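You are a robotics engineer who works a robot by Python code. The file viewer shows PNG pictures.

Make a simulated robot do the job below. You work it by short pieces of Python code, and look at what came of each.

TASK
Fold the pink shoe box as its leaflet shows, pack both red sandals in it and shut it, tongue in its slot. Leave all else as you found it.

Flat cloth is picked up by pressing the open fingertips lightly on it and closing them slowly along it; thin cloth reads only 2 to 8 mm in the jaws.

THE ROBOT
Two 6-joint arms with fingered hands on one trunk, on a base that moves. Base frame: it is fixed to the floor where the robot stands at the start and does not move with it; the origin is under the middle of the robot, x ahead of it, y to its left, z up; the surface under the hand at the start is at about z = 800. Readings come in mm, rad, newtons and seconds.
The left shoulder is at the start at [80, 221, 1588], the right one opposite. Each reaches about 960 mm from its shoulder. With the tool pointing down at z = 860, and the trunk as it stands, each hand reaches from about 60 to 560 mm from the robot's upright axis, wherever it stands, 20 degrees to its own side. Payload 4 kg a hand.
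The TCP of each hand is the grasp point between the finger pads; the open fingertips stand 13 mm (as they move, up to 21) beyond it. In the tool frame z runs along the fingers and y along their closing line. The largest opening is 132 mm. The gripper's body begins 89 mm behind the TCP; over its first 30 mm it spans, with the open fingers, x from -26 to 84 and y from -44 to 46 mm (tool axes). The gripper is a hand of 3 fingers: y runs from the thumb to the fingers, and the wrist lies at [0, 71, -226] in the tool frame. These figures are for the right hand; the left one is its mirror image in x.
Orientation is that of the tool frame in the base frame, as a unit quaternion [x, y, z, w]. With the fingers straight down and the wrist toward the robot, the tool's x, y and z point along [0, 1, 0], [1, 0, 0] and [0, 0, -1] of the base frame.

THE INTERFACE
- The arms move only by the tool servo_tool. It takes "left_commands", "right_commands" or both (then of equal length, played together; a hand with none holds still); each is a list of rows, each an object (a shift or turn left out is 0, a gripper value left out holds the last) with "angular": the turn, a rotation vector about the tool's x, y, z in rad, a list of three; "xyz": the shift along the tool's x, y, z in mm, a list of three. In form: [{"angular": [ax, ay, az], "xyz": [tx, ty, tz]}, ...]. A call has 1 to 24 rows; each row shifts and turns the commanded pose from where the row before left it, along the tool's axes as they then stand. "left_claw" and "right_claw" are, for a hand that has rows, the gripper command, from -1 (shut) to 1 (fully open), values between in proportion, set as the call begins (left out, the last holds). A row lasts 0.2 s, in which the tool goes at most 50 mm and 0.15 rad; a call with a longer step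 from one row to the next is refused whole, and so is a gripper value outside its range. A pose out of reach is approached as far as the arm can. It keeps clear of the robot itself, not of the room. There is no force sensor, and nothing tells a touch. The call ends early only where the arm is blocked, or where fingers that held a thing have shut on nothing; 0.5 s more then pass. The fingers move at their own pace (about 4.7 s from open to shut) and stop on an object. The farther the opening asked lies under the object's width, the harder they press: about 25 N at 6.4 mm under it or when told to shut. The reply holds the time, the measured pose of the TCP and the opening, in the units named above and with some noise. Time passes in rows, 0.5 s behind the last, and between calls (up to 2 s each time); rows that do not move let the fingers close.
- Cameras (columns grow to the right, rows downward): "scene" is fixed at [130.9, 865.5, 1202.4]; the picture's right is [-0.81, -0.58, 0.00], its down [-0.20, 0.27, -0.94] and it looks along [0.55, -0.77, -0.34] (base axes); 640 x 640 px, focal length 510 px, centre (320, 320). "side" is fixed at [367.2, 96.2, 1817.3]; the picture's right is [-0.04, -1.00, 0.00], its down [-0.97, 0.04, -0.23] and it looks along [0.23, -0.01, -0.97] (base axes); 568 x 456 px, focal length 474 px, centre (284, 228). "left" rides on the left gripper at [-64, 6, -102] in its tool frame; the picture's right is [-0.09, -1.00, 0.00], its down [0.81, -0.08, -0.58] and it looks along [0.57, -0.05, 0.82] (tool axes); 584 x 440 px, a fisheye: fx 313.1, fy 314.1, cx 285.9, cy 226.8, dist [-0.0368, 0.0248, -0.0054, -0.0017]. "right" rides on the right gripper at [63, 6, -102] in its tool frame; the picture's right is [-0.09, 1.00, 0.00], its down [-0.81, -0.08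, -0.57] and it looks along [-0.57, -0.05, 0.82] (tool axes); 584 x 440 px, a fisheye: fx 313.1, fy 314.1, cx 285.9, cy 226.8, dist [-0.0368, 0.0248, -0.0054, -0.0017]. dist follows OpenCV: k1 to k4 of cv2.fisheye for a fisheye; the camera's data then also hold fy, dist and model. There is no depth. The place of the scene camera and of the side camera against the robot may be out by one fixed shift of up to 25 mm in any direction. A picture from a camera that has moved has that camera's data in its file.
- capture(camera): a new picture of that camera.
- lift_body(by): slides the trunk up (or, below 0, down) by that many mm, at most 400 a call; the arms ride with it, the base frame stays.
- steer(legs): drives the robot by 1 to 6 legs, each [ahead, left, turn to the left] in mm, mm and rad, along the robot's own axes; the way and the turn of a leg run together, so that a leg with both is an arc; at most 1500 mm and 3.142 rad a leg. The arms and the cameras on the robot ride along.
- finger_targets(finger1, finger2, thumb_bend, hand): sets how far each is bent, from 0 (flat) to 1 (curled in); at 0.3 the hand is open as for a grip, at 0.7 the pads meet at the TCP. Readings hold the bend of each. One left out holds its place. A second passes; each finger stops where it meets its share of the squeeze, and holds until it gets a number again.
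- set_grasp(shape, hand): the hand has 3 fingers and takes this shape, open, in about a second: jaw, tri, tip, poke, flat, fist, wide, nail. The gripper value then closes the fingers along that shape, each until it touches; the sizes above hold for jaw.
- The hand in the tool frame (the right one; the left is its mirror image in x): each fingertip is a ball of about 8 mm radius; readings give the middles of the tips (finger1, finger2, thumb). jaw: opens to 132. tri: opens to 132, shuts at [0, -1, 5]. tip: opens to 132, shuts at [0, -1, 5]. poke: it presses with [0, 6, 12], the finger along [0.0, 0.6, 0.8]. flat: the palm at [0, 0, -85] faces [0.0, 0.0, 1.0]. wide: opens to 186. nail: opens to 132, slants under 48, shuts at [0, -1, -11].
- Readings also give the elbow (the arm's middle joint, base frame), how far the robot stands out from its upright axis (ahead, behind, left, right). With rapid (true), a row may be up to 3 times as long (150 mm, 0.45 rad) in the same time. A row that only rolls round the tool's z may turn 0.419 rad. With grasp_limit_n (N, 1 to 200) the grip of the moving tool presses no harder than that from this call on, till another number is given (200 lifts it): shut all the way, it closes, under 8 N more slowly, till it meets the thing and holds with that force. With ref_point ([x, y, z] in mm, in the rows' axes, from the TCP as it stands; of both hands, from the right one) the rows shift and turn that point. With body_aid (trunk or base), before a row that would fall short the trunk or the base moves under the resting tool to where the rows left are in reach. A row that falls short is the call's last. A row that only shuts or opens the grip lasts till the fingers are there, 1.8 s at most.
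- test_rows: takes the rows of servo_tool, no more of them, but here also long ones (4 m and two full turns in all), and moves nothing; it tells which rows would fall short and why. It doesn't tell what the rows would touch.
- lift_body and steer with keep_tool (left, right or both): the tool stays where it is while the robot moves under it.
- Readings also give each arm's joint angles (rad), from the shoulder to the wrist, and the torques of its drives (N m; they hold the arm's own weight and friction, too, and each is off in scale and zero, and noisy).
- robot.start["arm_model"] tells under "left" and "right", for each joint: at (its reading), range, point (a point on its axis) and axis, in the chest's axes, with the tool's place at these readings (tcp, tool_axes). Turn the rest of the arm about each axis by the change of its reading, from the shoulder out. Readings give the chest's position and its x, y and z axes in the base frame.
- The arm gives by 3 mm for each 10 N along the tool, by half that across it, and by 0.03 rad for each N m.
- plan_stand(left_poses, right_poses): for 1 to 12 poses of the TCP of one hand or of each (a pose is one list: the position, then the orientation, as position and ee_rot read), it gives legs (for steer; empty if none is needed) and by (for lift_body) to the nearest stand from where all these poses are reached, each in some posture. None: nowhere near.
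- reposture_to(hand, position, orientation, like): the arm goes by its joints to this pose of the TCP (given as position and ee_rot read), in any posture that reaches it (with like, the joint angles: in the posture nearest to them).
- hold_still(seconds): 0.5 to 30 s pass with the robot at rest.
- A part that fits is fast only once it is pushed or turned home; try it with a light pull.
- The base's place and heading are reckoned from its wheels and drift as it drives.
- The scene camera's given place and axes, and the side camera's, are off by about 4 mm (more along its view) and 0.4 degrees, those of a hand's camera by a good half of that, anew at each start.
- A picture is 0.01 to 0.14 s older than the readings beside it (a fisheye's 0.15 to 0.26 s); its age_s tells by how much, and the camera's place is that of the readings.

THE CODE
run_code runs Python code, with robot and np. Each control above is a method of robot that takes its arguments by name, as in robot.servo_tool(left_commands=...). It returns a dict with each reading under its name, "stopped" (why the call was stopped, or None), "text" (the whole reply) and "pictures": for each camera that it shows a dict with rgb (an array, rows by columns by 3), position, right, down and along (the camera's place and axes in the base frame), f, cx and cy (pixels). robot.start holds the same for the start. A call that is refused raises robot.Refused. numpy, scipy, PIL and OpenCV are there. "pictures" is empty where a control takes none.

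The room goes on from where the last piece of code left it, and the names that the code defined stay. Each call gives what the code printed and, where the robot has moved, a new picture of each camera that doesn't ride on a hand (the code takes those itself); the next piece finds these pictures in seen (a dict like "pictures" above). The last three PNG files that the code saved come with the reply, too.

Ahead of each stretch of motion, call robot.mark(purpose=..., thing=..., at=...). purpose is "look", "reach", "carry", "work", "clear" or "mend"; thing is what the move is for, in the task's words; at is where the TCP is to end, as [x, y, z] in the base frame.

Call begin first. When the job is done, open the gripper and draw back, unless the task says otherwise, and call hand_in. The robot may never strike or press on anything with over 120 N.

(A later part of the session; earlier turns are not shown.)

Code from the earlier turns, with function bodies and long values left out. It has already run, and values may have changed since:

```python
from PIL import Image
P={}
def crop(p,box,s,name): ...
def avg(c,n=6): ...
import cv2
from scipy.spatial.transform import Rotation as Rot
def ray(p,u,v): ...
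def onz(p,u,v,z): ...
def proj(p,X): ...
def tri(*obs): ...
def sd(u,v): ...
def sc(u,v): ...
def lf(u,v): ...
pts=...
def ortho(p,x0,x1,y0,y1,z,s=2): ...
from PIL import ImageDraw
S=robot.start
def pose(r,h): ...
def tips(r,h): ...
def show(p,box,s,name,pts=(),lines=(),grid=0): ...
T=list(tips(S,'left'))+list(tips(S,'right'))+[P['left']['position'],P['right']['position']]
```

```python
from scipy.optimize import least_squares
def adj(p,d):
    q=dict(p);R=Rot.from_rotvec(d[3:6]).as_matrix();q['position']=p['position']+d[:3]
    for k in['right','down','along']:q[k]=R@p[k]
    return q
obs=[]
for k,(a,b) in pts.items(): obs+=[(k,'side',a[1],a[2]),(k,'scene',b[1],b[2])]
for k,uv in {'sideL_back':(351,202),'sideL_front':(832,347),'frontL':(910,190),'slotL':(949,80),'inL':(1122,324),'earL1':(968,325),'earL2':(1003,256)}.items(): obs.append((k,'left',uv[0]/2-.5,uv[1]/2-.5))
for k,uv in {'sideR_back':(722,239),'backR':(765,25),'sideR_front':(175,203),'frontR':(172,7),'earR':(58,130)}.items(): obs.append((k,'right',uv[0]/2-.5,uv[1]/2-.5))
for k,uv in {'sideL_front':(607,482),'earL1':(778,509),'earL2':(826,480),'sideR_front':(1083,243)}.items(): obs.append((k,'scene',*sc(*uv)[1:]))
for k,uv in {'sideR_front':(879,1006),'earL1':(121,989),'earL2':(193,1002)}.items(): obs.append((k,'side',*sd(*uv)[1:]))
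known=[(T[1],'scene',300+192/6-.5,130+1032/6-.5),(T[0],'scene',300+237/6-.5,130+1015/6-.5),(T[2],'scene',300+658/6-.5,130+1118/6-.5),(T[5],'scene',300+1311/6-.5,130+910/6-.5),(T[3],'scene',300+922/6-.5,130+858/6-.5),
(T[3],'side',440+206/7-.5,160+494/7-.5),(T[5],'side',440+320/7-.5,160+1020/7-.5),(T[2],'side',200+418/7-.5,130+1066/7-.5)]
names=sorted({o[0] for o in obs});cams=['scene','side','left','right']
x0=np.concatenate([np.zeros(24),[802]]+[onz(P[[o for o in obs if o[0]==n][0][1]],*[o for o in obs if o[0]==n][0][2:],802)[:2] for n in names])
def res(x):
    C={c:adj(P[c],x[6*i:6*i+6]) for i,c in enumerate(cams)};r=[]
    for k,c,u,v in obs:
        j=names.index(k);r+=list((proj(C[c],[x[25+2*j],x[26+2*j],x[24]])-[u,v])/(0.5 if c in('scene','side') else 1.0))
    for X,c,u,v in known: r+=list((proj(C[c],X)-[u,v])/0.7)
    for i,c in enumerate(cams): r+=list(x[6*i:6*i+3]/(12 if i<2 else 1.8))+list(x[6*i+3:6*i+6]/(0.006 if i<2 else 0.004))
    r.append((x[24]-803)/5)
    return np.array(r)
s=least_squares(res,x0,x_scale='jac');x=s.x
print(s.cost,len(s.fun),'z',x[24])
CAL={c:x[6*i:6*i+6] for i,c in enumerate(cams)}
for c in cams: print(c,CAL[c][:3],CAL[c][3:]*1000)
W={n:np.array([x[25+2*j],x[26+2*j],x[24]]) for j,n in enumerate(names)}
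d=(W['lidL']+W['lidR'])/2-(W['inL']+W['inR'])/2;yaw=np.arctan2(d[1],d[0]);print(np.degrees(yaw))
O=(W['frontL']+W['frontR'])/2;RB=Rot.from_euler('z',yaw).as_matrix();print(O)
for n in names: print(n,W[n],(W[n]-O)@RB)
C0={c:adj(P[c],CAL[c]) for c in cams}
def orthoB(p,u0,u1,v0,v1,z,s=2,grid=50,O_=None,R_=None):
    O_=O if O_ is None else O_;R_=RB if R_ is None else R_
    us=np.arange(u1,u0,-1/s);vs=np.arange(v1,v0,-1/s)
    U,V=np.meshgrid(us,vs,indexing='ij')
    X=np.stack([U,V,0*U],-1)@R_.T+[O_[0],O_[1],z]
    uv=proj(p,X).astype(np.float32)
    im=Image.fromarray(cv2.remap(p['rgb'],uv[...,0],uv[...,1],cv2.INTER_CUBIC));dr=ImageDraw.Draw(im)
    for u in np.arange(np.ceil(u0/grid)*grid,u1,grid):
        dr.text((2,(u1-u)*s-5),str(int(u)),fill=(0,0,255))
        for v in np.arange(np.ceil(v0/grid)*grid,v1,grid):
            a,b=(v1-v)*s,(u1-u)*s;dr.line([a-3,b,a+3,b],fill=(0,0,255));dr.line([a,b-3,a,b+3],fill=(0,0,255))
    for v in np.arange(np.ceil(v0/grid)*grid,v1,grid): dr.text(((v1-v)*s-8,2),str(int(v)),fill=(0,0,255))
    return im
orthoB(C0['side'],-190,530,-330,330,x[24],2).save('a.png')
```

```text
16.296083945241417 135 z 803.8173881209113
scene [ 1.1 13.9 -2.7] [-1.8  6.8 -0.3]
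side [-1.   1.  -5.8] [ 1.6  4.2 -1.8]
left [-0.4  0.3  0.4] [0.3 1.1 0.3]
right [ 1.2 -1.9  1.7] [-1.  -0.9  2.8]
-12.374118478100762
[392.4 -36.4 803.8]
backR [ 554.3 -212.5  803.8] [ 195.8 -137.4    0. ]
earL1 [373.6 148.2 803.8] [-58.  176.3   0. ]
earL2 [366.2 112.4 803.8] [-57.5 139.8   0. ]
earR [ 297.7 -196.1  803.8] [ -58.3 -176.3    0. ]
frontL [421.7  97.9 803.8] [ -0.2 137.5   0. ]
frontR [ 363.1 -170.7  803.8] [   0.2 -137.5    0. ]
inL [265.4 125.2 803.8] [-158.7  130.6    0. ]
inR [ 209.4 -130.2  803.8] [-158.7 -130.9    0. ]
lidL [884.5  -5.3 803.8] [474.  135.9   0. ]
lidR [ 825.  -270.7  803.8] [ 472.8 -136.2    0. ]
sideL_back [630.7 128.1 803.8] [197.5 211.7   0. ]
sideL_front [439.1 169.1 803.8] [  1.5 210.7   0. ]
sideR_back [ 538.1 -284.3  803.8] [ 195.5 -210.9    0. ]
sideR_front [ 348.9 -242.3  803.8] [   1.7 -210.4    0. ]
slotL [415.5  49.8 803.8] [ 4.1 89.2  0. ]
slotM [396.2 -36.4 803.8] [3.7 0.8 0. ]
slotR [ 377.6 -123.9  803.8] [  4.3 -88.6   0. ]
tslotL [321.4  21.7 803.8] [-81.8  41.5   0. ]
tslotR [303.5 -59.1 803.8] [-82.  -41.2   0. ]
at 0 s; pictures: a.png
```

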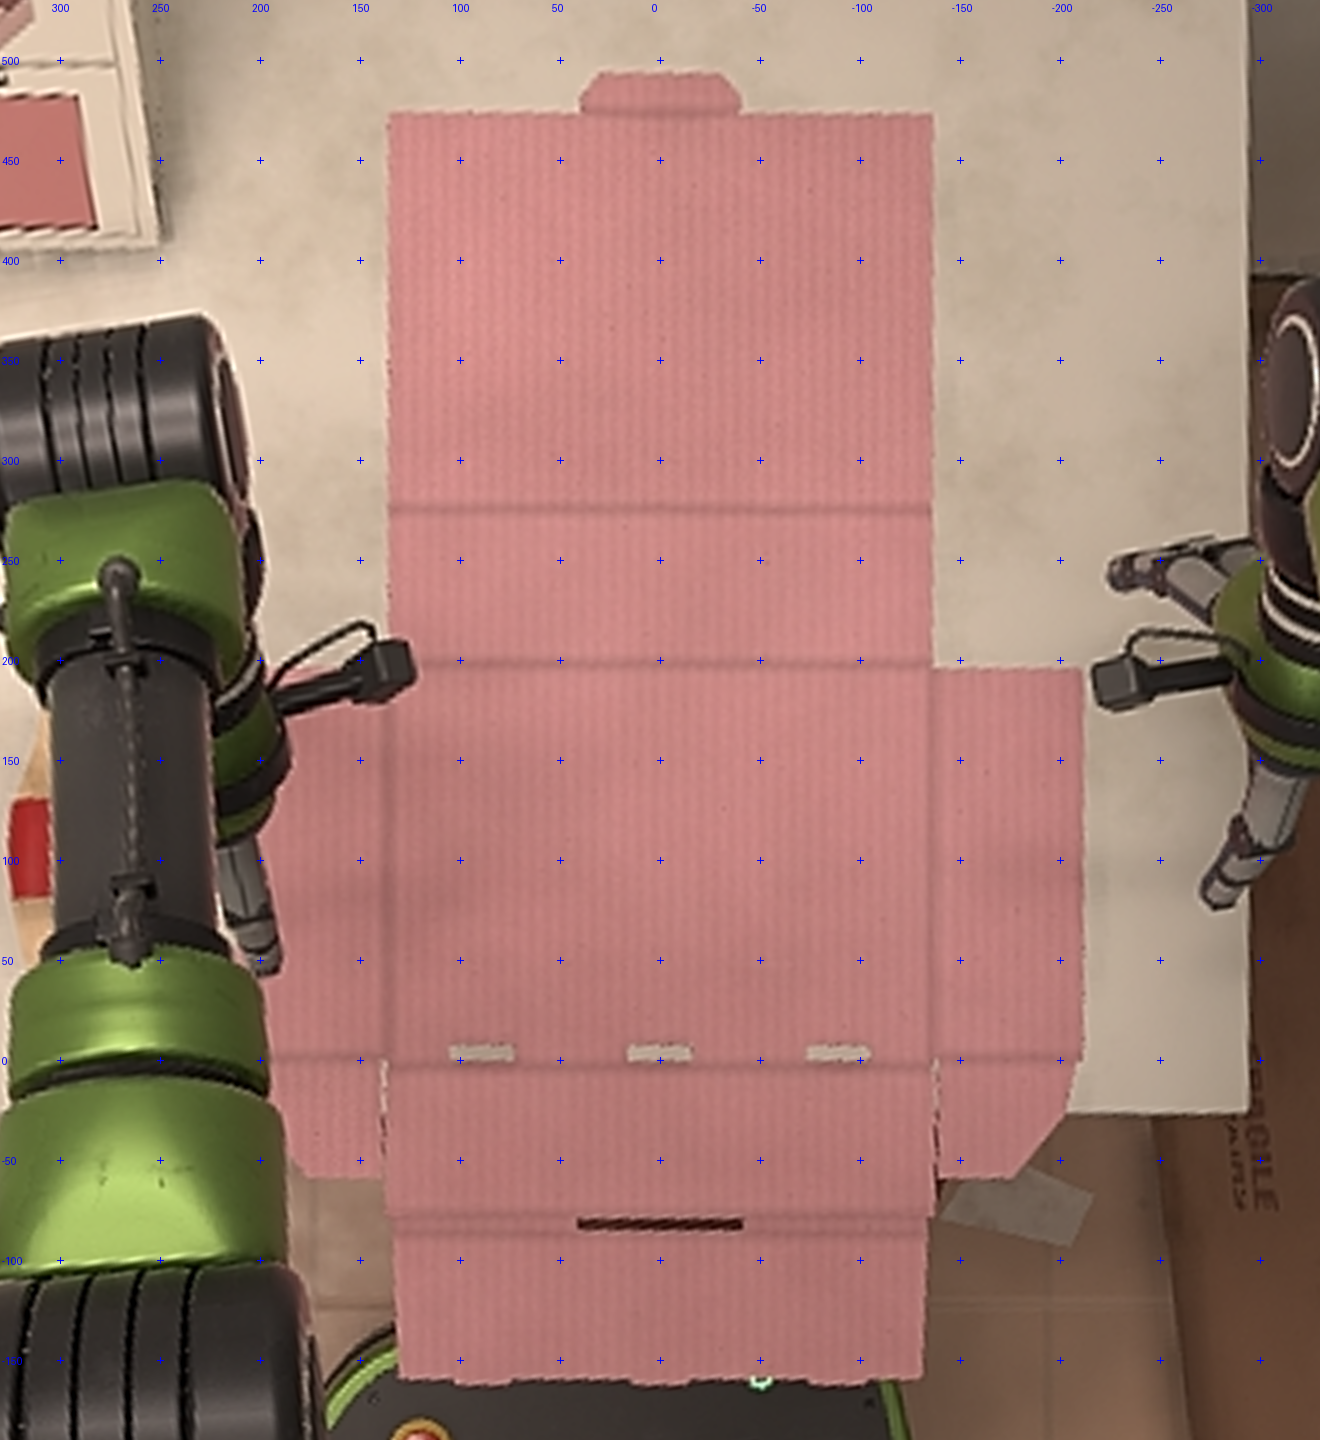

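```python
show(P['scene'],(90,340,220,460),8,'a.png')
show(P['scene'],(275,315,405,415),8,'b.png')
orthoB(C0['side'],-50,450,200,720,810,2.4).save('c.png')
AM=S['arm_model']
def chest(r): return np.array(r['chest position'],float),np.array(r['chest axes'],float).T
def rod(a,t):
    K=np.array([[0,-a[2],a[1]],[a[2],0,-a[0]],[-a[1],a[0],0]]);return np.eye(3)+np.sin(t)*K+(1-np.cos(t))*K@K
JI=[0,1,3,4,5,6]
AMn={h:{k:np.array(v,float) for k,v in AM[h].items()} for h in AM}
def fk(h,q,ch,full=False):
    m=AMn[h];R=ch[1].copy();t=ch[0].copy();Ps=[];As=[]
    for j in JI:
        a=m['axis'][j]/np.linalg.norm(m['axis'][j]);p=m['point'][j]
        Ps.append(R@p+t);As.append(R@a)
        Rj=rod(a,q[j]-m['at'][j]);t=t+R@(p-Rj@p);R=R@Rj
    p=R@m['tcp']+t;Rt=R@m['tool_axes'].T
    return (p,Rt,np.array(Ps),np.array(As)) if full else (p,Rt)
def ik(h,p,R,q0,ch,lim=True,it=60):
    q=np.array(q0,float);m=AMn[h]
    for i in range(it):
        pc,Rc,Ps,As=fk(h,q,ch,True)
        e=np.concatenate([(p-pc)/300,Rot.from_matrix(R@Rc.T).as_rotvec()])
        if np.linalg.norm(e)<2e-4:break
        J=np.concatenate([np.cross(As,pc-Ps)/300,As],1).T
        dq=J.T@np.linalg.solve(J@J.T+1e-3*np.eye(6),e);n=np.abs(dq).max()
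        q[JI]+=dq*min(1,0.4/n)
        if lim:q=np.clip(q,m['range'][:,0],m['range'][:,1])
    return q,np.linalg.norm(e)
for h in['left','right']:
    p,R=fk(h,S[h+'_joint angles'],chest(S));print(p,S[h+'_position']);print(np.round(R*1000))
```

```text
[547.3 141.5 923.8] [548.6, 140.9, 923.7]
[[    0.  1000.     2.]
 [ 1000.    -0.     1.]
 [    1.     2. -1000.]]
[ 487.  -288.6  899.9] [487.6, -289.6, 899.3]
[[   -2.  1000.     4.]
 [ 1000.     2.     0.]
 [    0.     4. -1000.]]
at 0 s; pictures: a.png, b.png, c.png
```

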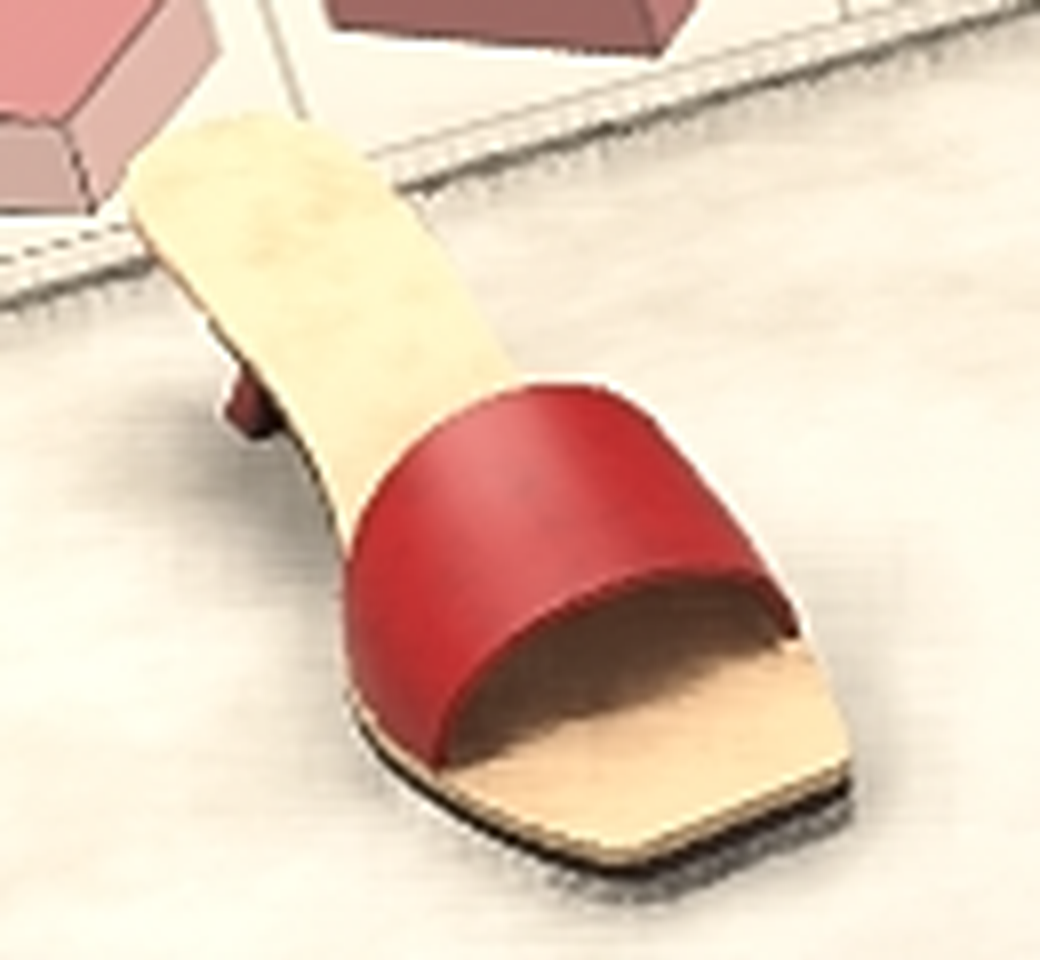

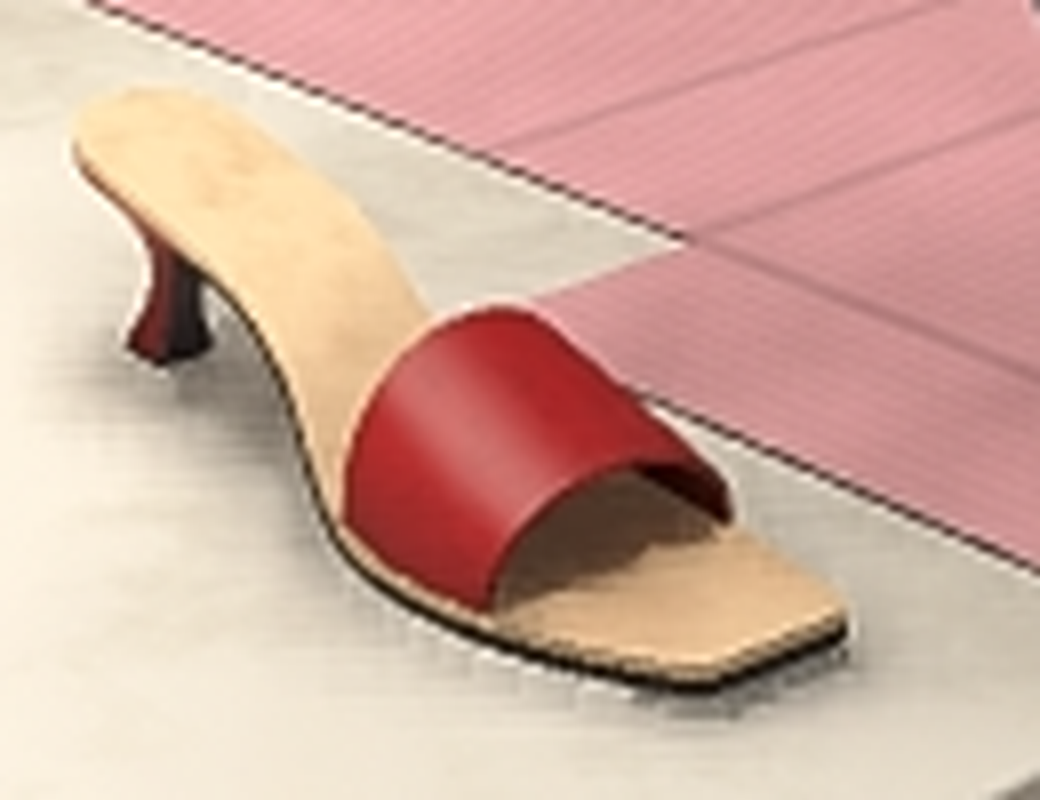

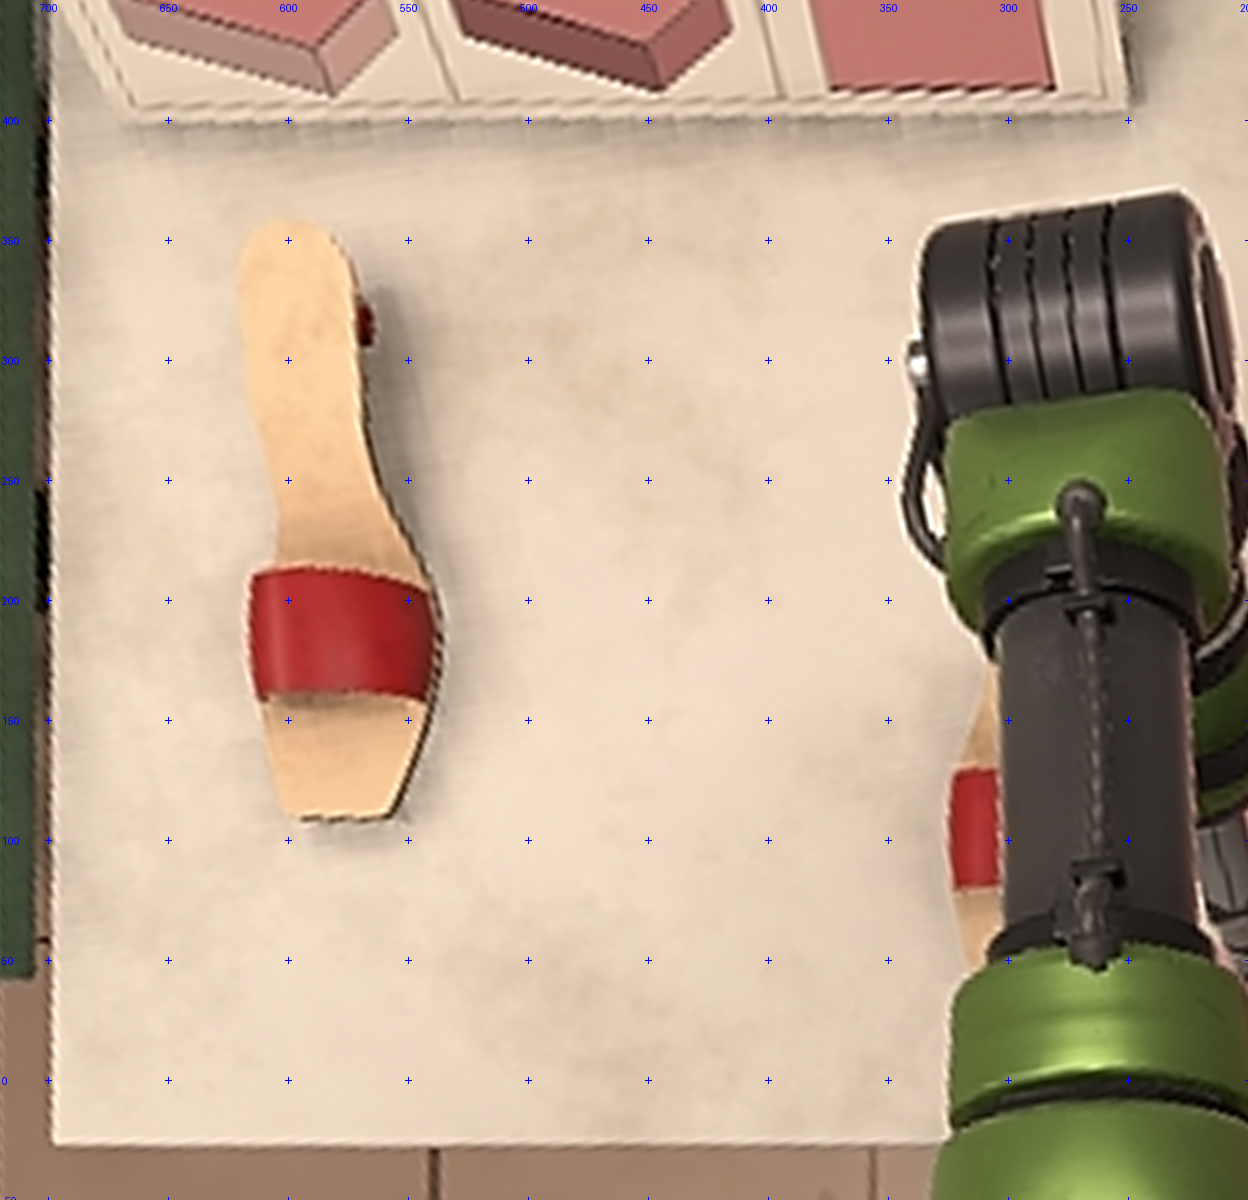

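```python
def toB(X): return (np.asarray(X,float)-np.array([O[0],O[1],ZT]))@RB
def toW(X): return np.asarray(X,float)@RB.T+np.array([O[0],O[1],ZT])
ZT=800.0
def intool(p,r,h,u,v,xpl):
    o,d=ray(p,u,v);pp,R=pose(r,h);o=(o-pp)@R;d=d@R;return o+d*(xpl-o[0])/d[0]
for n,uv,xp in[('f1 mid',(1001,440),22),('f1 dist',(957,341),21),('f1 tip',(912,325),12),('th mid',(176,555),11),('th tip',(241,428),0),('f1 mid edge',(1055,462),22),('f1 dist edge',(994,352),21)]:
    print(n,intool(P['right'],S,'right',uv[0]/2-.5,uv[1]/2-.5,xp))
for n,uv,xp in[('f mid',(116,463),-22),('f dist',(167,353),-21),('f tip',(214,335),-12),('th mid',(976,582),-11),('th tip',(905,438),0)]:
    print(n,intool(P['left'],S,'left',uv[0]/2-.5,uv[1]/2-.5,xp))
for n,uv,xp in[('f base',(322,738),12),('f mid',(224,868),12),('f dist',(190,968),12),('th base',(530,765),0),('th mid',(617,923),0),('th dist',(645,1043),0)]:
    print(n,intool(C0['scene'],S,'left',300+uv[0]/6-.5,130+uv[1]/6-.5,xp))
s1=lambda u,v:(C0['scene'],275+u/8-.5,315+v/8-.5)
l1=lambda u,v:(C0['left'],u/2-.5,v/2-.5)
for n,a,b in[('toeR',s1(846,612),l1(718,455)),('toeL',s1(708,672),l1(679,523)),('strap fR',s1(730,522),l1(629,392)),('heel foot',s1(208,345),l1(262,322))]:
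    X,e=tri(a,b);print(n,toB(X),e)
s2=lambda u,v:(C0['scene'],90+u/8-.5,340+v/8-.5)
o2=lambda a,b:(C0['side'],*proj(C0['side'],toW([450-b/2.4,720-a/2.4,10])))
for n,a,b in[('toeR',s2(848,755),o2(388,815)),('toeL',s2(620,852),o2(286,814)),('heel top',s2(200,120),o2(288,217)),('strap top back',s2(540,385),o2(310,567))]:
    X,e=tri(a,b);print(n,toB(X),e)
show(P['left'],(440,10,540,150),8,'a.png')
show(P['right'],(420,130,540,260),8,'b.png')
```

```text
f1 mid [ 22.   57.  -44.6]
f1 dist [ 21.   68.2 -13.7]
f1 tip [12.  74.  12.8]
th mid [ 11.  -61.7 -42.9]
th tip [  0.  -81.4  13.5]
f1 mid edge [ 22.   62.9 -50.3]
f1 dist edge [ 21.   73.8 -18.1]
f mid [-22.   57.7 -50.8]
f dist [-21.   69.  -20.2]
f tip [-12.   75.5   5.5]
th mid [-11.  -55.8 -49.9]
th tip [  0.  -74.9   5.9]
f base [ 12.   31.2 -90.9]
f mid [ 12.   63.5 -48. ]
f dist [ 12.   75.  -15.4]
th base [  0.  -28.7 -89.2]
th mid [  0.  -58.  -49.1]
th dist [  0.  -68.8 -16.6]
toeR [ 29.4 270.2  12.2] [0.3, 0.3]
toeL [ 30.4 309.8  12.4] [0.4, 0.4]
strap fR [ 75.5 254.8  10.1] [0.2, 0.2]
heel foot [229.1 269.9   3.8] [0.5, 0.5]
toeR [110.4 557.3  14. ] [0.9, 0.9]
toeL [110.6 599.6  13.3] [0.5, 0.5]
heel top [337.5 574.6  63.1] [0.2, 0.2]
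strap top back [200.7 568.5  54.6] [1.7, 1.7]
at 0 s; pictures: a.png, b.png
```

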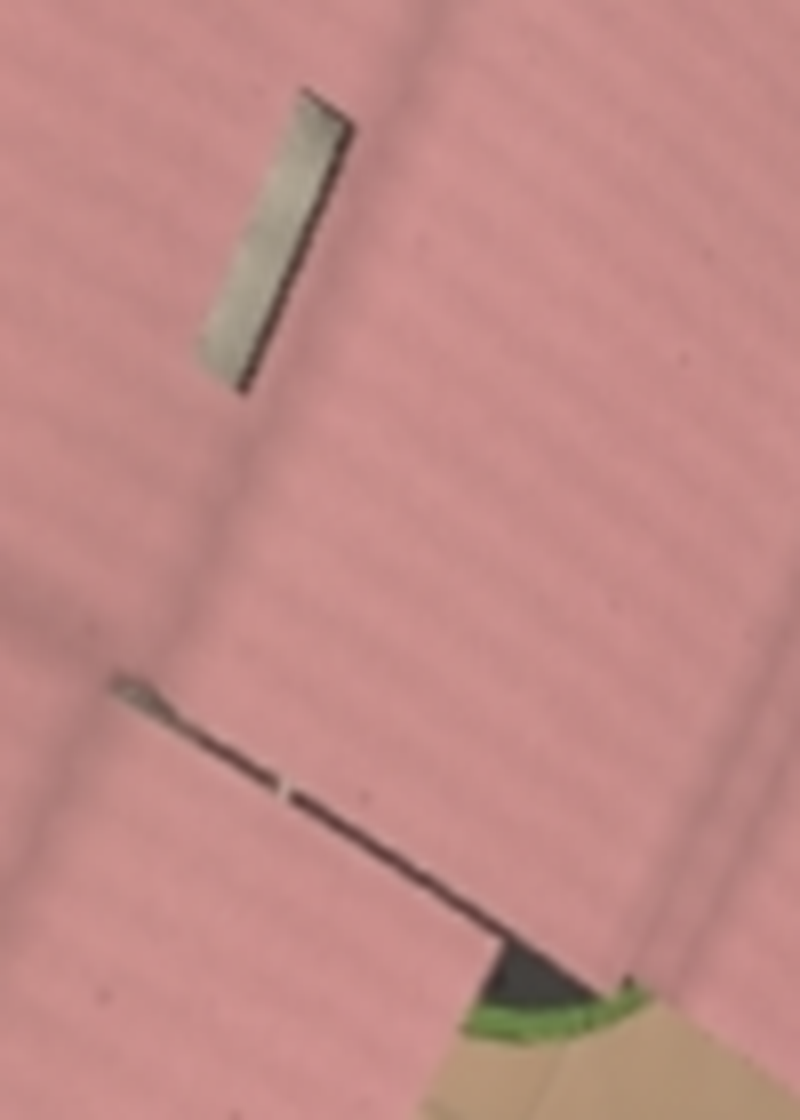

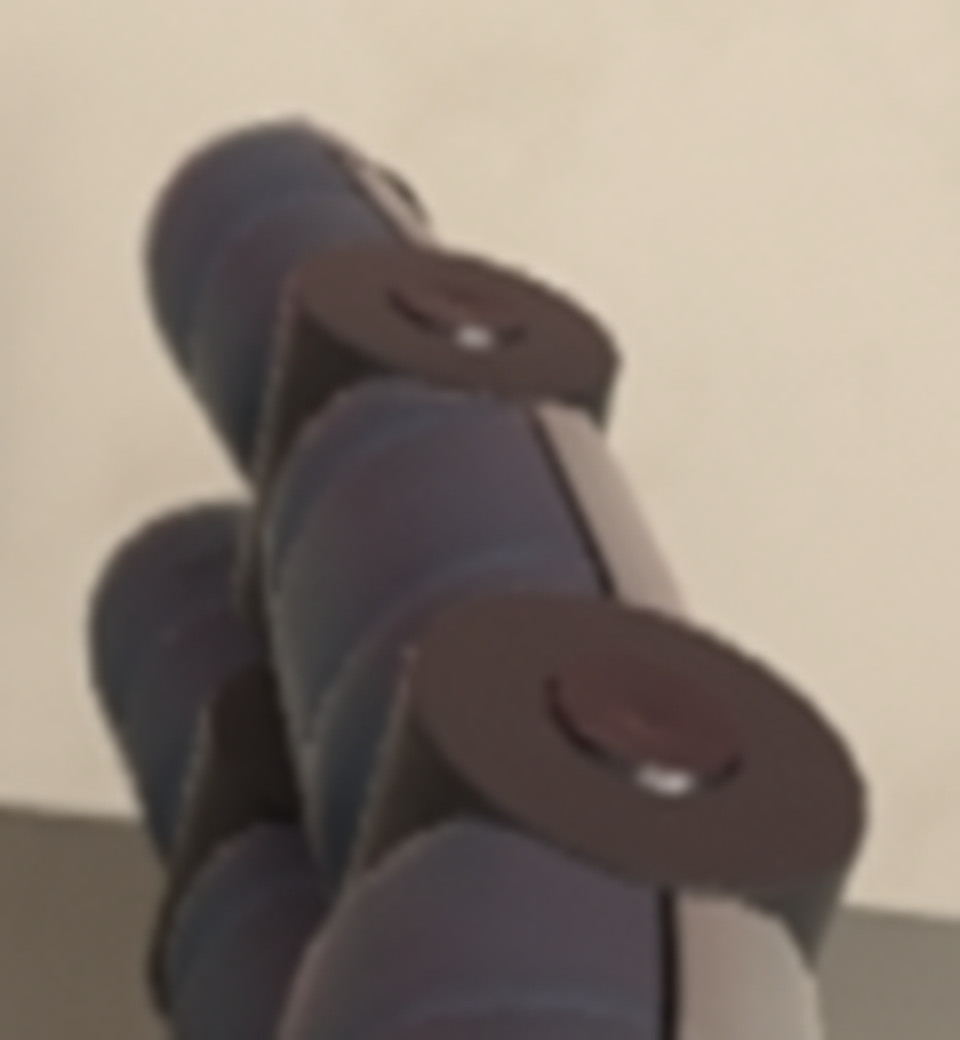

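```python
from scipy.interpolate import PchipInterpolator
from scipy.spatial.transform import Slerp
rad=np.radians
SG={'left':1,'right':-1}
R0=np.array([[0,1,0],[1,0,0],[0,0,-1.]])
def ori(pitch=0,roll=0,spin=0,yaw=0):
    """box frame. spin about the vertical first, pitch>0: fingers point away from the robot, roll>0: fingers point to the left, then yaw"""
    return RB@Rot.from_euler('z',yaw,degrees=True).as_matrix()@Rot.from_euler('x',roll,degrees=True).as_matrix()@Rot.from_euler('y',-pitch,degrees=True).as_matrix()@Rot.from_euler('z',spin,degrees=True).as_matrix()@R0
def at(b,R,off=(0,0,0)): return (toW(b)-R@np.array(off,float),R)
CMD={h:pose(S,h) for h in SG};LAST=S
def sample(p0,wps,step=35,ang=0.12,n=None,ease=True):
    Ps=np.array([p0[0]]+[w[0] for w in wps]);Rs=Rot.from_matrix([p0[1]]+[w[1] for w in wps])
    st=np.broadcast_to(step,len(wps))
    seg=np.maximum(np.maximum(np.linalg.norm(np.diff(Ps,axis=0),axis=1)/st,(Rs[:-1].inv()*Rs[1:]).magnitude()/ang),1e-3)
    s=np.concatenate([[0],np.cumsum(seg)]);f=PchipInterpolator(s,Ps);g=Slerp(s,Rs)
    N=n or int(np.ceil(s[-1]+(1 if ease else 0)))
    while True:
        w=np.ones(N)
        if ease and N>2:w[0]=w[-1]=.5
        t=np.clip(np.cumsum(w)/w.sum()*s[-1],0,s[-1]);out=list(zip(f(t),g(t).as_matrix()))
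        rr=torows(p0,out)
        if max(np.linalg.norm(r['xyz']) for r in rr)<49.5 and max(np.linalg.norm(r['angular']) for r in rr)<.148:return out
        N+=1
def torows(p0,poses):
    rows=[];p,R=p0
    for q,Q in poses:
        rows.append({'xyz':[float(a) for a in R.T@(q-p)],'angular':[float(a) for a in Rot.from_matrix(R.T@Q).as_rotvec()]});p,R=q,Q
    return rows
def chk(h,poses,q0=None,ch=None,verbose=True):
    q=np.array(LAST[h+'_joint angles'] if q0 is None else q0,float);ch=ch or chest(LAST);Q=[q];E=[]
    for p,R in poses:
        q,e=ik(h,p,R,q,ch);Q.append(q);E.append(e)
    Q=np.array(Q)
    if verbose:
        with np.printoptions(precision=2):print(h,'n',len(poses),'err',round(max(E),4),int(np.argmax(E)),'min',Q[1:].min(0)[JI],'max',Q[1:].max(0)[JI],'dq',round(np.abs(np.diff(Q,axis=0)).max(),2))
    return Q[-1],max(E)
def status(r=None):
    r=r or LAST
    print('t',r['time'],'stopped',r['stopped'],'chest',r['chest position'])
    for h in SG:
        p,R=pose(r,h)
        print(h,'B',toB(p),'err',(p-CMD[h][0])@RB,'rot',np.degrees(Rot.from_matrix(R@CMD[h][1].T).as_rotvec())@RB,'w',r[h+'_grip_width'],r[h+'_bend'])
        print('   tipsB',toB(tips(r,h)).round(1).tolist(),'tool',r[h+'_fingertips'])
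        print('   q',r[h+'_joint angles'],'tau',r[h+'_joint torques'])
def play(left=None,right=None,**kw):
    global LAST
    D={h:list(v) for h,v in(('left',left),('right',right)) if v}
    N=max(len(v) for v in D.values())
    for h in D:D[h]+=[D[h][-1]]*(N-len(D[h]))
    k=int(np.ceil(N/24));m=int(np.ceil(N/k))
    for i in range(0,N,m):
        a={h+'_commands':torows(CMD[h],D[h][i:i+m]) for h in D}
        LAST=robot.servo_tool(**a,**kw)
        for h in D:CMD[h]=D[h][i:i+m][-1]
        if LAST['stopped']:
            print('STOPPED',LAST['text']);raise RuntimeError('stopped')
    return LAST
def mark(purpose,thing,p): robot.mark(purpose=purpose,thing=thing,at=[float(a) for a in p[0]])
def cap(c,n=1):
    p=avg(c,n)
    return adj(p,CAL[c]) if c in('scene','side') else p
POKE=(0,1,5.6)
def sidept(h,u,r,th): return (u,SG[h]*(135.5+r*np.cos(rad(th))),1.5+r*np.sin(rad(th)))
Rr=ori(10,38)
appR=sample(CMD['right'],[at((-55,-232,40),Rr,POKE),at((-60,-213,-12),Rr,POKE),at((-42,-186,-16),Rr,POKE)],step=[35,25,15])
q,_=chk('right',appR)
liftR=sample(appR[-1],[at((-41,-185,10),Rr,POKE),at((-20,-197,15),Rr,POKE),at(sidept('right',12,68,20),Rr,POKE)]+[at(sidept('right',25,66,t),Rr,POKE) for t in(40,60,80,100)],step=12)
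chk('right',liftR,q)
Rh=ori(0,0)
holdL=sample(CMD['left'],[at((100,50,35),Rh),at((100,50,13),Rh)],step=[30,10])
chk('left',holdL)
print(robot.test_rows(left_commands=torows(CMD['left'],holdL))['text'])
print(robot.test_rows(right_commands=torows(CMD['right'],appR+liftR[::2]))['text'])
```

```text
right n 12 err 0.0698 1 min [ 0.18 -0.17  0.97 -0.07 -2.01 -0.71] max [ 0.72  0.24  1.46  0.35 -1.67 -0.19] dq 0.19
right n 16 err 0.0 1 min [ 0.29 -0.11  1.03  0.35 -1.88 -0.61] max [ 0.56  0.01  1.28  0.54 -1.7  -0.29] dq 0.08
left n 10 err 0.1789 9 min [-0.46  0.56  0.36  0.12 -1.92  0.17] max [-0.19  0.68  0.68  0.17 -1.69  0.24] dq 0.21
left hand would fall short: row 4, 5, 6, 7, 8, 9, 10 (row 4: the arm is stretched; short by 21.0 mm and 0.017 rad; the last pose is in reach with the trunk moved by -100.0 mm; with body_aid the robot looks for a place from which the rows are in reach)
left fingertips at the last pose, as now bent (base frame): [[569.0, -35.0, 807.0], [575.0, -12.0, 807.0], [426.0, 8.0, 808.0]]
right hand would fall short: row 1, 2, 3 (row 1: joint 5 at its end (1 is at the shoulder); short by 24.0 mm and 0.052 rad; another posture of the arm reaches the last pose; with body_aid the robot looks for a place from which the rows are in reach)
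right fingertips at the last pose, as now bent (base frame): [[459.0, -182.0, 884.0], [454.0, -201.0, 869.0], [316.0, -145.0, 857.0]]
at 0 s; pictures: scene, side
```

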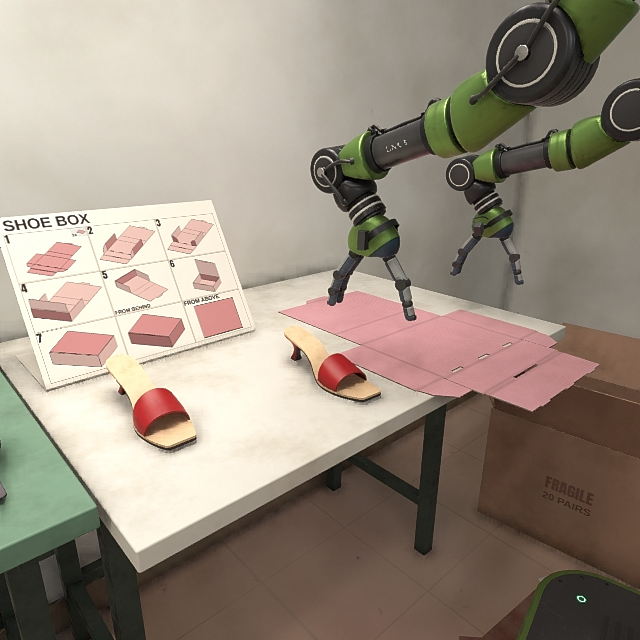

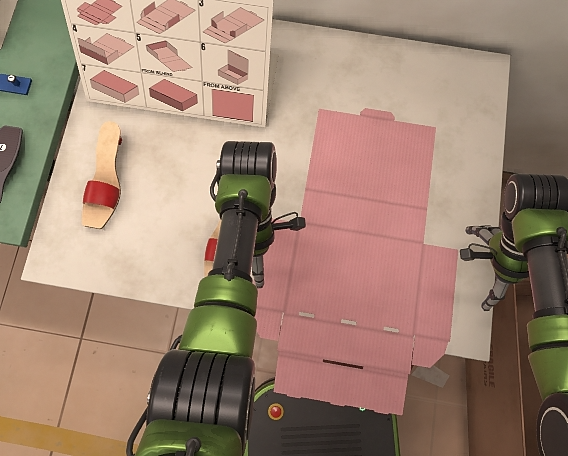

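```python
def marg(h,pz,dz,dx=0):
    ch=chest(S);ch=(ch[0]+[dx,0,dz],ch[1])
    q,e=ik(h,*pz,S[h+'_joint angles'],ch,lim=False,it=100)
    _,_,Ps,_=fk(h,q,ch,True)
    return f"{q[5]:5.2f}/{np.linalg.norm(Ps[4]-Ps[1]):3.0f}{'!' if e>1e-3 else ' '}"
L=[('left','hold45',at((100,50,13),ori(0,0,45))),('left','hold70',at((100,45,13),ori(0,0,70))),('left','hold90 back',at((160,45,13),ori(0,0,90))),
('right','hold45',at((100,-50,13),ori(0,0,-45))),('right','hold45 hi',at((100,-50,120),ori(0,0,-45)))]
for h in SG:
  for pit in(10,20):
    R=ori(pit,-38*SG[h])
    L+=[(h,f'under{pit}',at((-42,186*SG[h],-16),R,POKE)),(h,f'top{pit}',at(sidept(h,25,66,90),R,POKE))]
L+=[('right','roll0',at((-45,-20,135),ori(25,20))),('right','pinch',at((2,0,25),ori(10,20))),('right','pinch0',at((2,0,25),ori(10,0)))]
for h,n,pz in L: print(h.ljust(6),n.ljust(12),[marg(h,pz,dz) for dz in(0,-30,-60,-100,-150)])
```

```text
left   hold45       ['-1.28/719!', '-1.24/713!', '-1.56/711 ', '-1.73/684 ', '-1.88/652 ']
left   hold70       ['-1.21/718!', '-1.28/713 ', '-1.41/691 ', '-1.53/664 ', '-1.67/631 ']
left   hold90 back  ['-0.90/719!', '-1.05/718!', '-1.10/716 ', '-1.27/690 ', '-1.41/658 ']
right  hold45       ['-1.40/703 ', '-1.52/680 ', '-1.62/658 ', '-1.73/628 ', '-1.86/594 ']
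right  hold45 hi    ['-1.75/623 ', '-1.83/602 ', '-1.90/582 ', '-1.99/557 ', '-2.10/528 ']
left   under10      ['-1.47/721 ', '-1.73/695 ', '-1.87/670 ', '-2.01/638 ', '-2.16/598 ']
left   top10        ['-1.84/680 ', '-1.95/657 ', '-2.05/634 ', '-2.16/605 ', '-2.29/570 ']
left   under20      ['-1.52/701 ', '-1.66/675 ', '-1.77/649 ', '-1.90/615 ', '-2.04/574 ']
left   top20        ['-1.74/654 ', '-1.84/630 ', '-1.92/607 ', '-2.03/576 ', '-2.15/540 ']
right  under10      ['-1.67/669 ', '-1.78/642 ', '-1.87/615 ', '-1.99/579 ', '-2.12/535 ']
right  top10        ['-1.86/620 ', '-1.94/594 ', '-2.02/569 ', '-2.12/537 ', '-2.24/497 ']
right  under20      ['-1.55/654 ', '-1.65/626 ', '-1.74/598 ', '-1.85/561 ', '-1.97/516 ']
right  top20        ['-1.70/599 ', '-1.78/572 ', '-1.86/546 ', '-1.95/512 ', '-2.07/471 ']
right  roll0        ['-1.49/494 ', '-1.57/468 ', '-1.64/442 ', '-1.75/409 ', '-1.89/370 ']
right  pinch        ['-1.52/640 ', '-1.61/615 ', '-1.69/590 ', '-1.80/558 ', '-1.92/519 ']
right  pinch0       ['-1.61/654 ', '-1.71/630 ', '-1.81/607 ', '-1.92/576 ', '-2.06/540 ']
at 0 s; pictures: none, as the robot has not moved
```

```python
Rr=ori(18,38)
mark('reach','pink shoe box: floor and right side wall',at((-42,-186,-16),Rr,POKE))
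LAST=robot.set_grasp(shape='poke',hand='right')
LAST=robot.lift_body(by=-60)
for h in SG: CMD[h]=(CMD[h][0]+[0,0,-60],CMD[h][1])
status()
p=cap('scene',3);show(p,(430,190,560,340),7,'a.png',tips(LAST,'right'))
p=cap('right',2);show(p,(0,0,584,440),2,'b.png',tips(LAST,'right'))
p=cap('left',2);show(p,(0,0,584,440),2,'c.png',list(tips(LAST,'left'))+list(W.values()))
```

```text
t 3.0 stopped None chest [2.8, -1.2, 1526.9]
left B [113.8 207.3  62.1] err [-0.8  0.7 -1.6] rot [0.1 0.1 0. ] w 131.6 [0.3, 0.3, 0.3]
   tipsB [[188.5, 211.8, 56.9], [182.8, 234.8, 57.1], [41.1, 191.3, 57.8]] tool [[-11.6, 73.9, 5.1], [12.1, 73.3, 4.9], [-0.1, -74.4, 4.4]]
   q [-0.147, 0.545, 0.0, 0.728, 0.101, -1.962, 0.152] tau [0.23, 16.65, -0.21, 4.6, 0.15, -0.45, -0.13]
right B [ 145.9 -225.9   38.4] err [-1.4  1.  -0.9] rot [-0.1  0.1 -0. ] w 0.0 [0.74, 0.74, 0.86]
   tipsB [[158.0, -210.8, 62.0], [163.0, -234.2, 61.5], [170.5, -220.4, 55.7]] tool [[12.1, 15.1, -23.6], [-11.9, 14.9, -23.1], [0.0, 25.2, -17.3]]
   q [0.143, 0.33, 0.0, 0.998, -0.101, -2.018, -0.154] tau [-1.27, 19.7, -0.42, 5.76, 0.08, -0.63, -0.09]
at 3 s; pictures: scene, side, a.png, b.png, c.png
```

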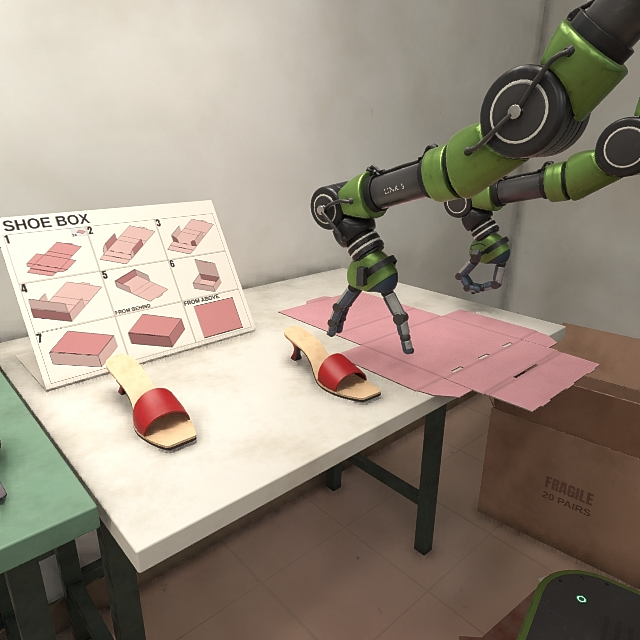

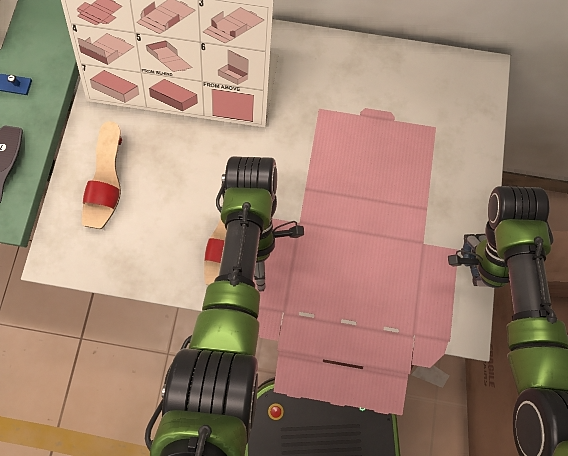

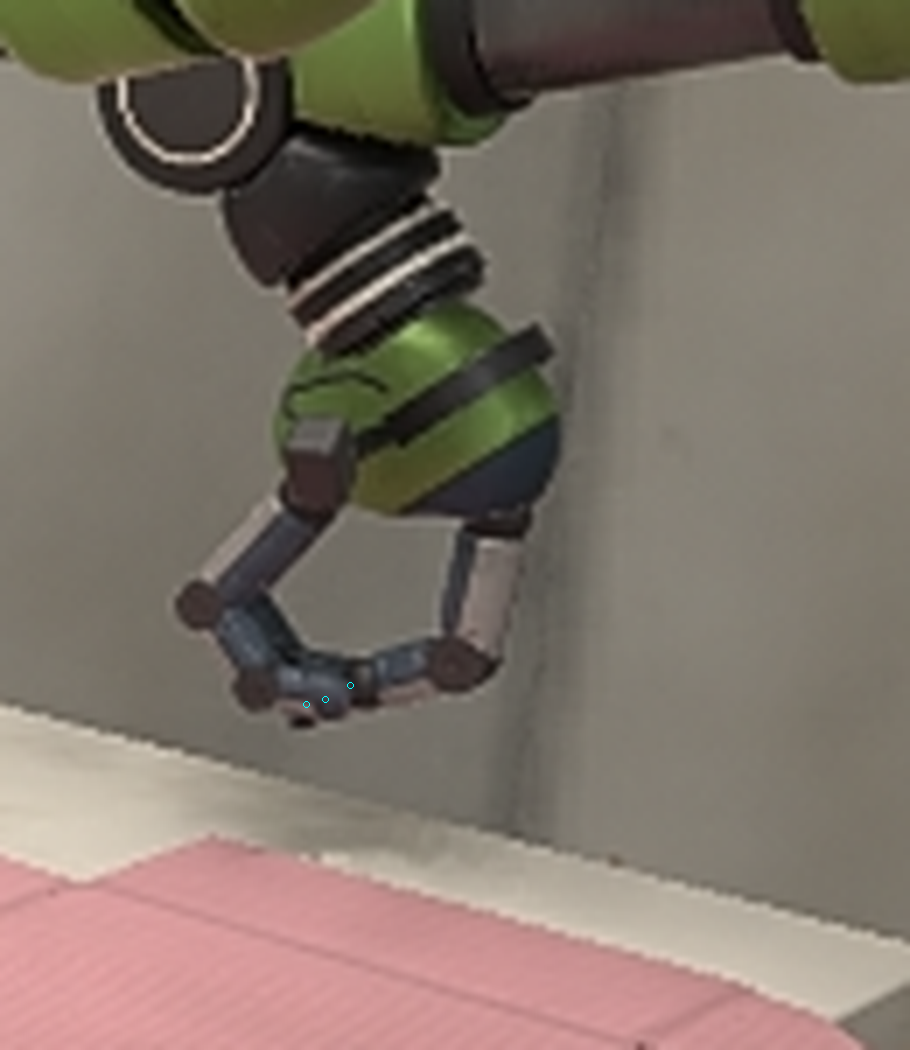

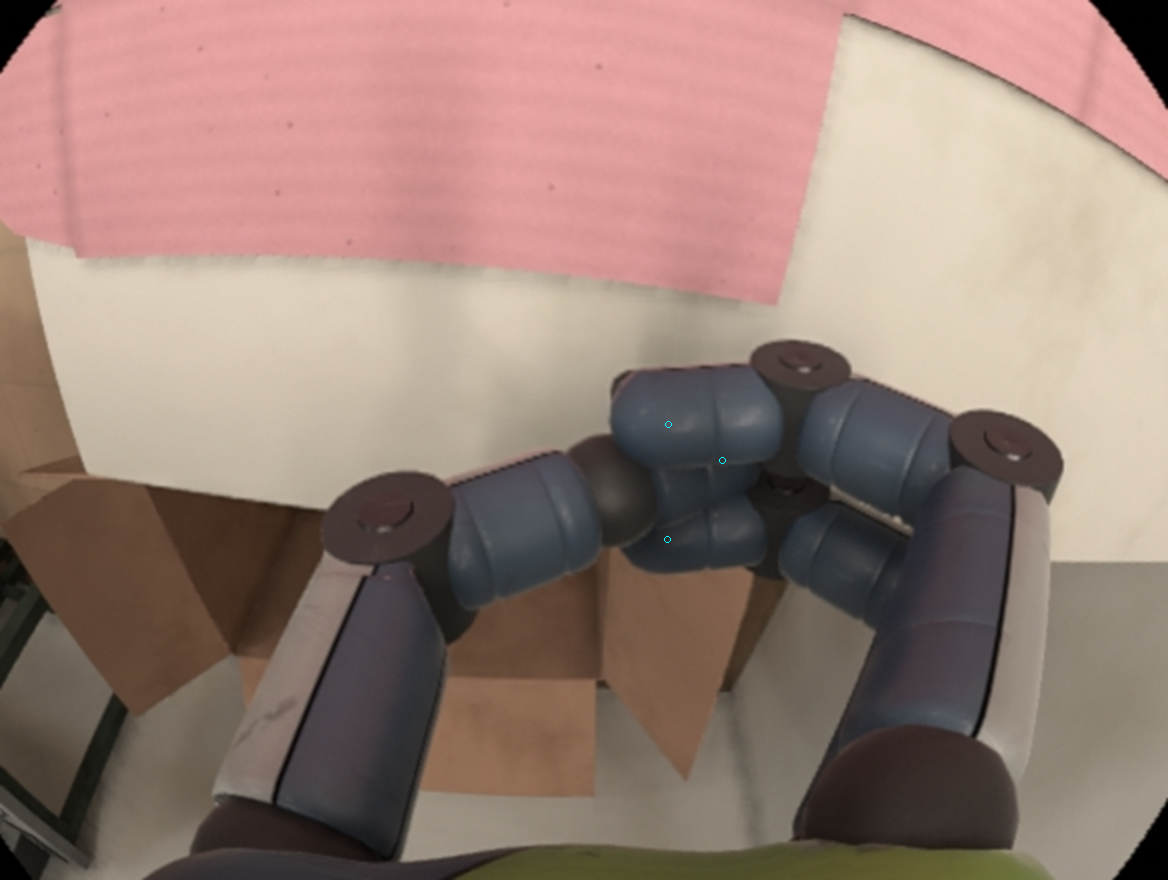

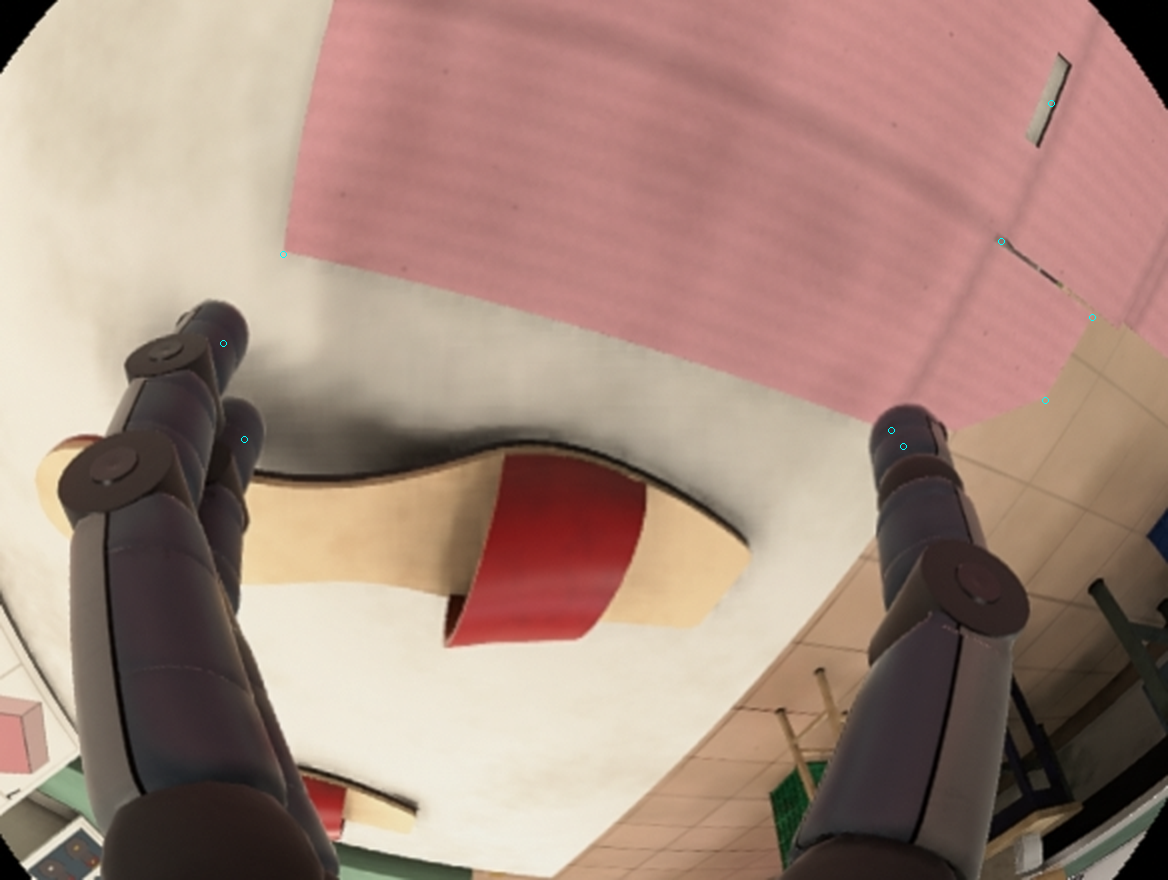

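```python
print(LAST['text'])
r=robot.capture(camera='right');print(r['text'])
```

```text
time: 3.0
left_position: [548.0, 141.7, 862.1]
left_ee_rot: [0.707, 0.707, 0.0, -0.001]
left_grip_width: 131.6
left_shape: jaw
left_bend: [0.3, 0.3, 0.3]
left_fingertips: [[-11.6, 73.9, 5.1], [12.1, 73.3, 4.9], [-0.1, -74.4, 4.4]]
left_joint angles: [-0.147, 0.545, 0.0, 0.728, 0.101, -1.962, 0.152]
left_joint torques: [0.23, 16.65, -0.21, 4.6, 0.15, -0.45, -0.13]
left_elbow: [304.0, 187.9, 1224.9]
right_position: [486.5, -288.3, 838.4]
right_ee_rot: [0.706, 0.708, -0.001, 0.0]
right_grip_width: 0.0
right_shape: poke
right_bend: [0.74, 0.74, 0.86]
right_fingertips: [[12.1, 15.1, -23.6], [-11.9, 14.9, -23.1], [0.0, 25.2, -17.3]]
right_joint angles: [0.143, 0.33, 0.0, 0.998, -0.101, -2.018, -0.154]
right_joint torques: [-1.27, 19.7, -0.42, 5.76, 0.08, -0.63, -0.09]
right_elbow: [235.8, -244.9, 1184.1]
trunk travel left (down, up): [-780.0, 60.0]
robot x, y, heading: [-1.6, 0.3, -0.002]
stands out: [679.0, 290.0, 302.0, 334.0]
chest position: [2.8, -1.2, 1526.9]
chest axes: [[1.0, 0.0, -0.0027], [0.0, 1.0, 0.0004], [0.0027, -0.0004, 1.0]]
taken
at 3 s; pictures: none, as the robot has not moved
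```

```python
LAST=robot.finger_targets(thumb_bend=0.68,hand='right')
status()
p=cap('scene',3);show(p,(430,190,560,340),7,'a.png',tips(LAST,'right'))
p=cap('right',2);show(p,(0,0,584,440),2,'b.png',tips(LAST,'right'))
```

```text
t 4.8 stopped None chest [3.2, -1.3, 1526.8]
left B [114.1 207.4  61.8] err [-0.5  0.7 -1.9] rot [0.1 0.1 0. ] w 131.6 [0.3, 0.3, 0.3]
   tipsB [[188.8, 211.9, 56.6], [183.1, 234.9, 56.8], [41.4, 191.3, 57.5]] tool [[-11.6, 73.9, 5.1], [12.1, 73.3, 4.9], [-0.1, -74.4, 4.4]]
   q [-0.147, 0.545, 0.0, 0.728, 0.101, -1.962, 0.152] tau [0.61, 16.47, -0.21, 4.75, 0.13, -0.43, -0.13]
right B [ 146.2 -225.8   38. ] err [-1.1  1.1 -1.3] rot [-0.1  0.1 -0. ] w 1.3 [0.76, 0.76, 0.93]
   tipsB [[154.8, -212.0, 61.5], [160.6, -234.0, 61.6], [168.1, -220.7, 55.6]] tool [[11.6, 11.4, -23.5], [-11.2, 12.3, -23.6], [0.2, 22.5, -17.6]]
   q [0.143, 0.33, 0.0, 0.997, -0.101, -2.018, -0.154] tau [-1.16, 18.99, -0.17, 6.39, 0.0, -0.69, -0.09]
at 5 s; pictures: scene, side, a.png, b.png
```

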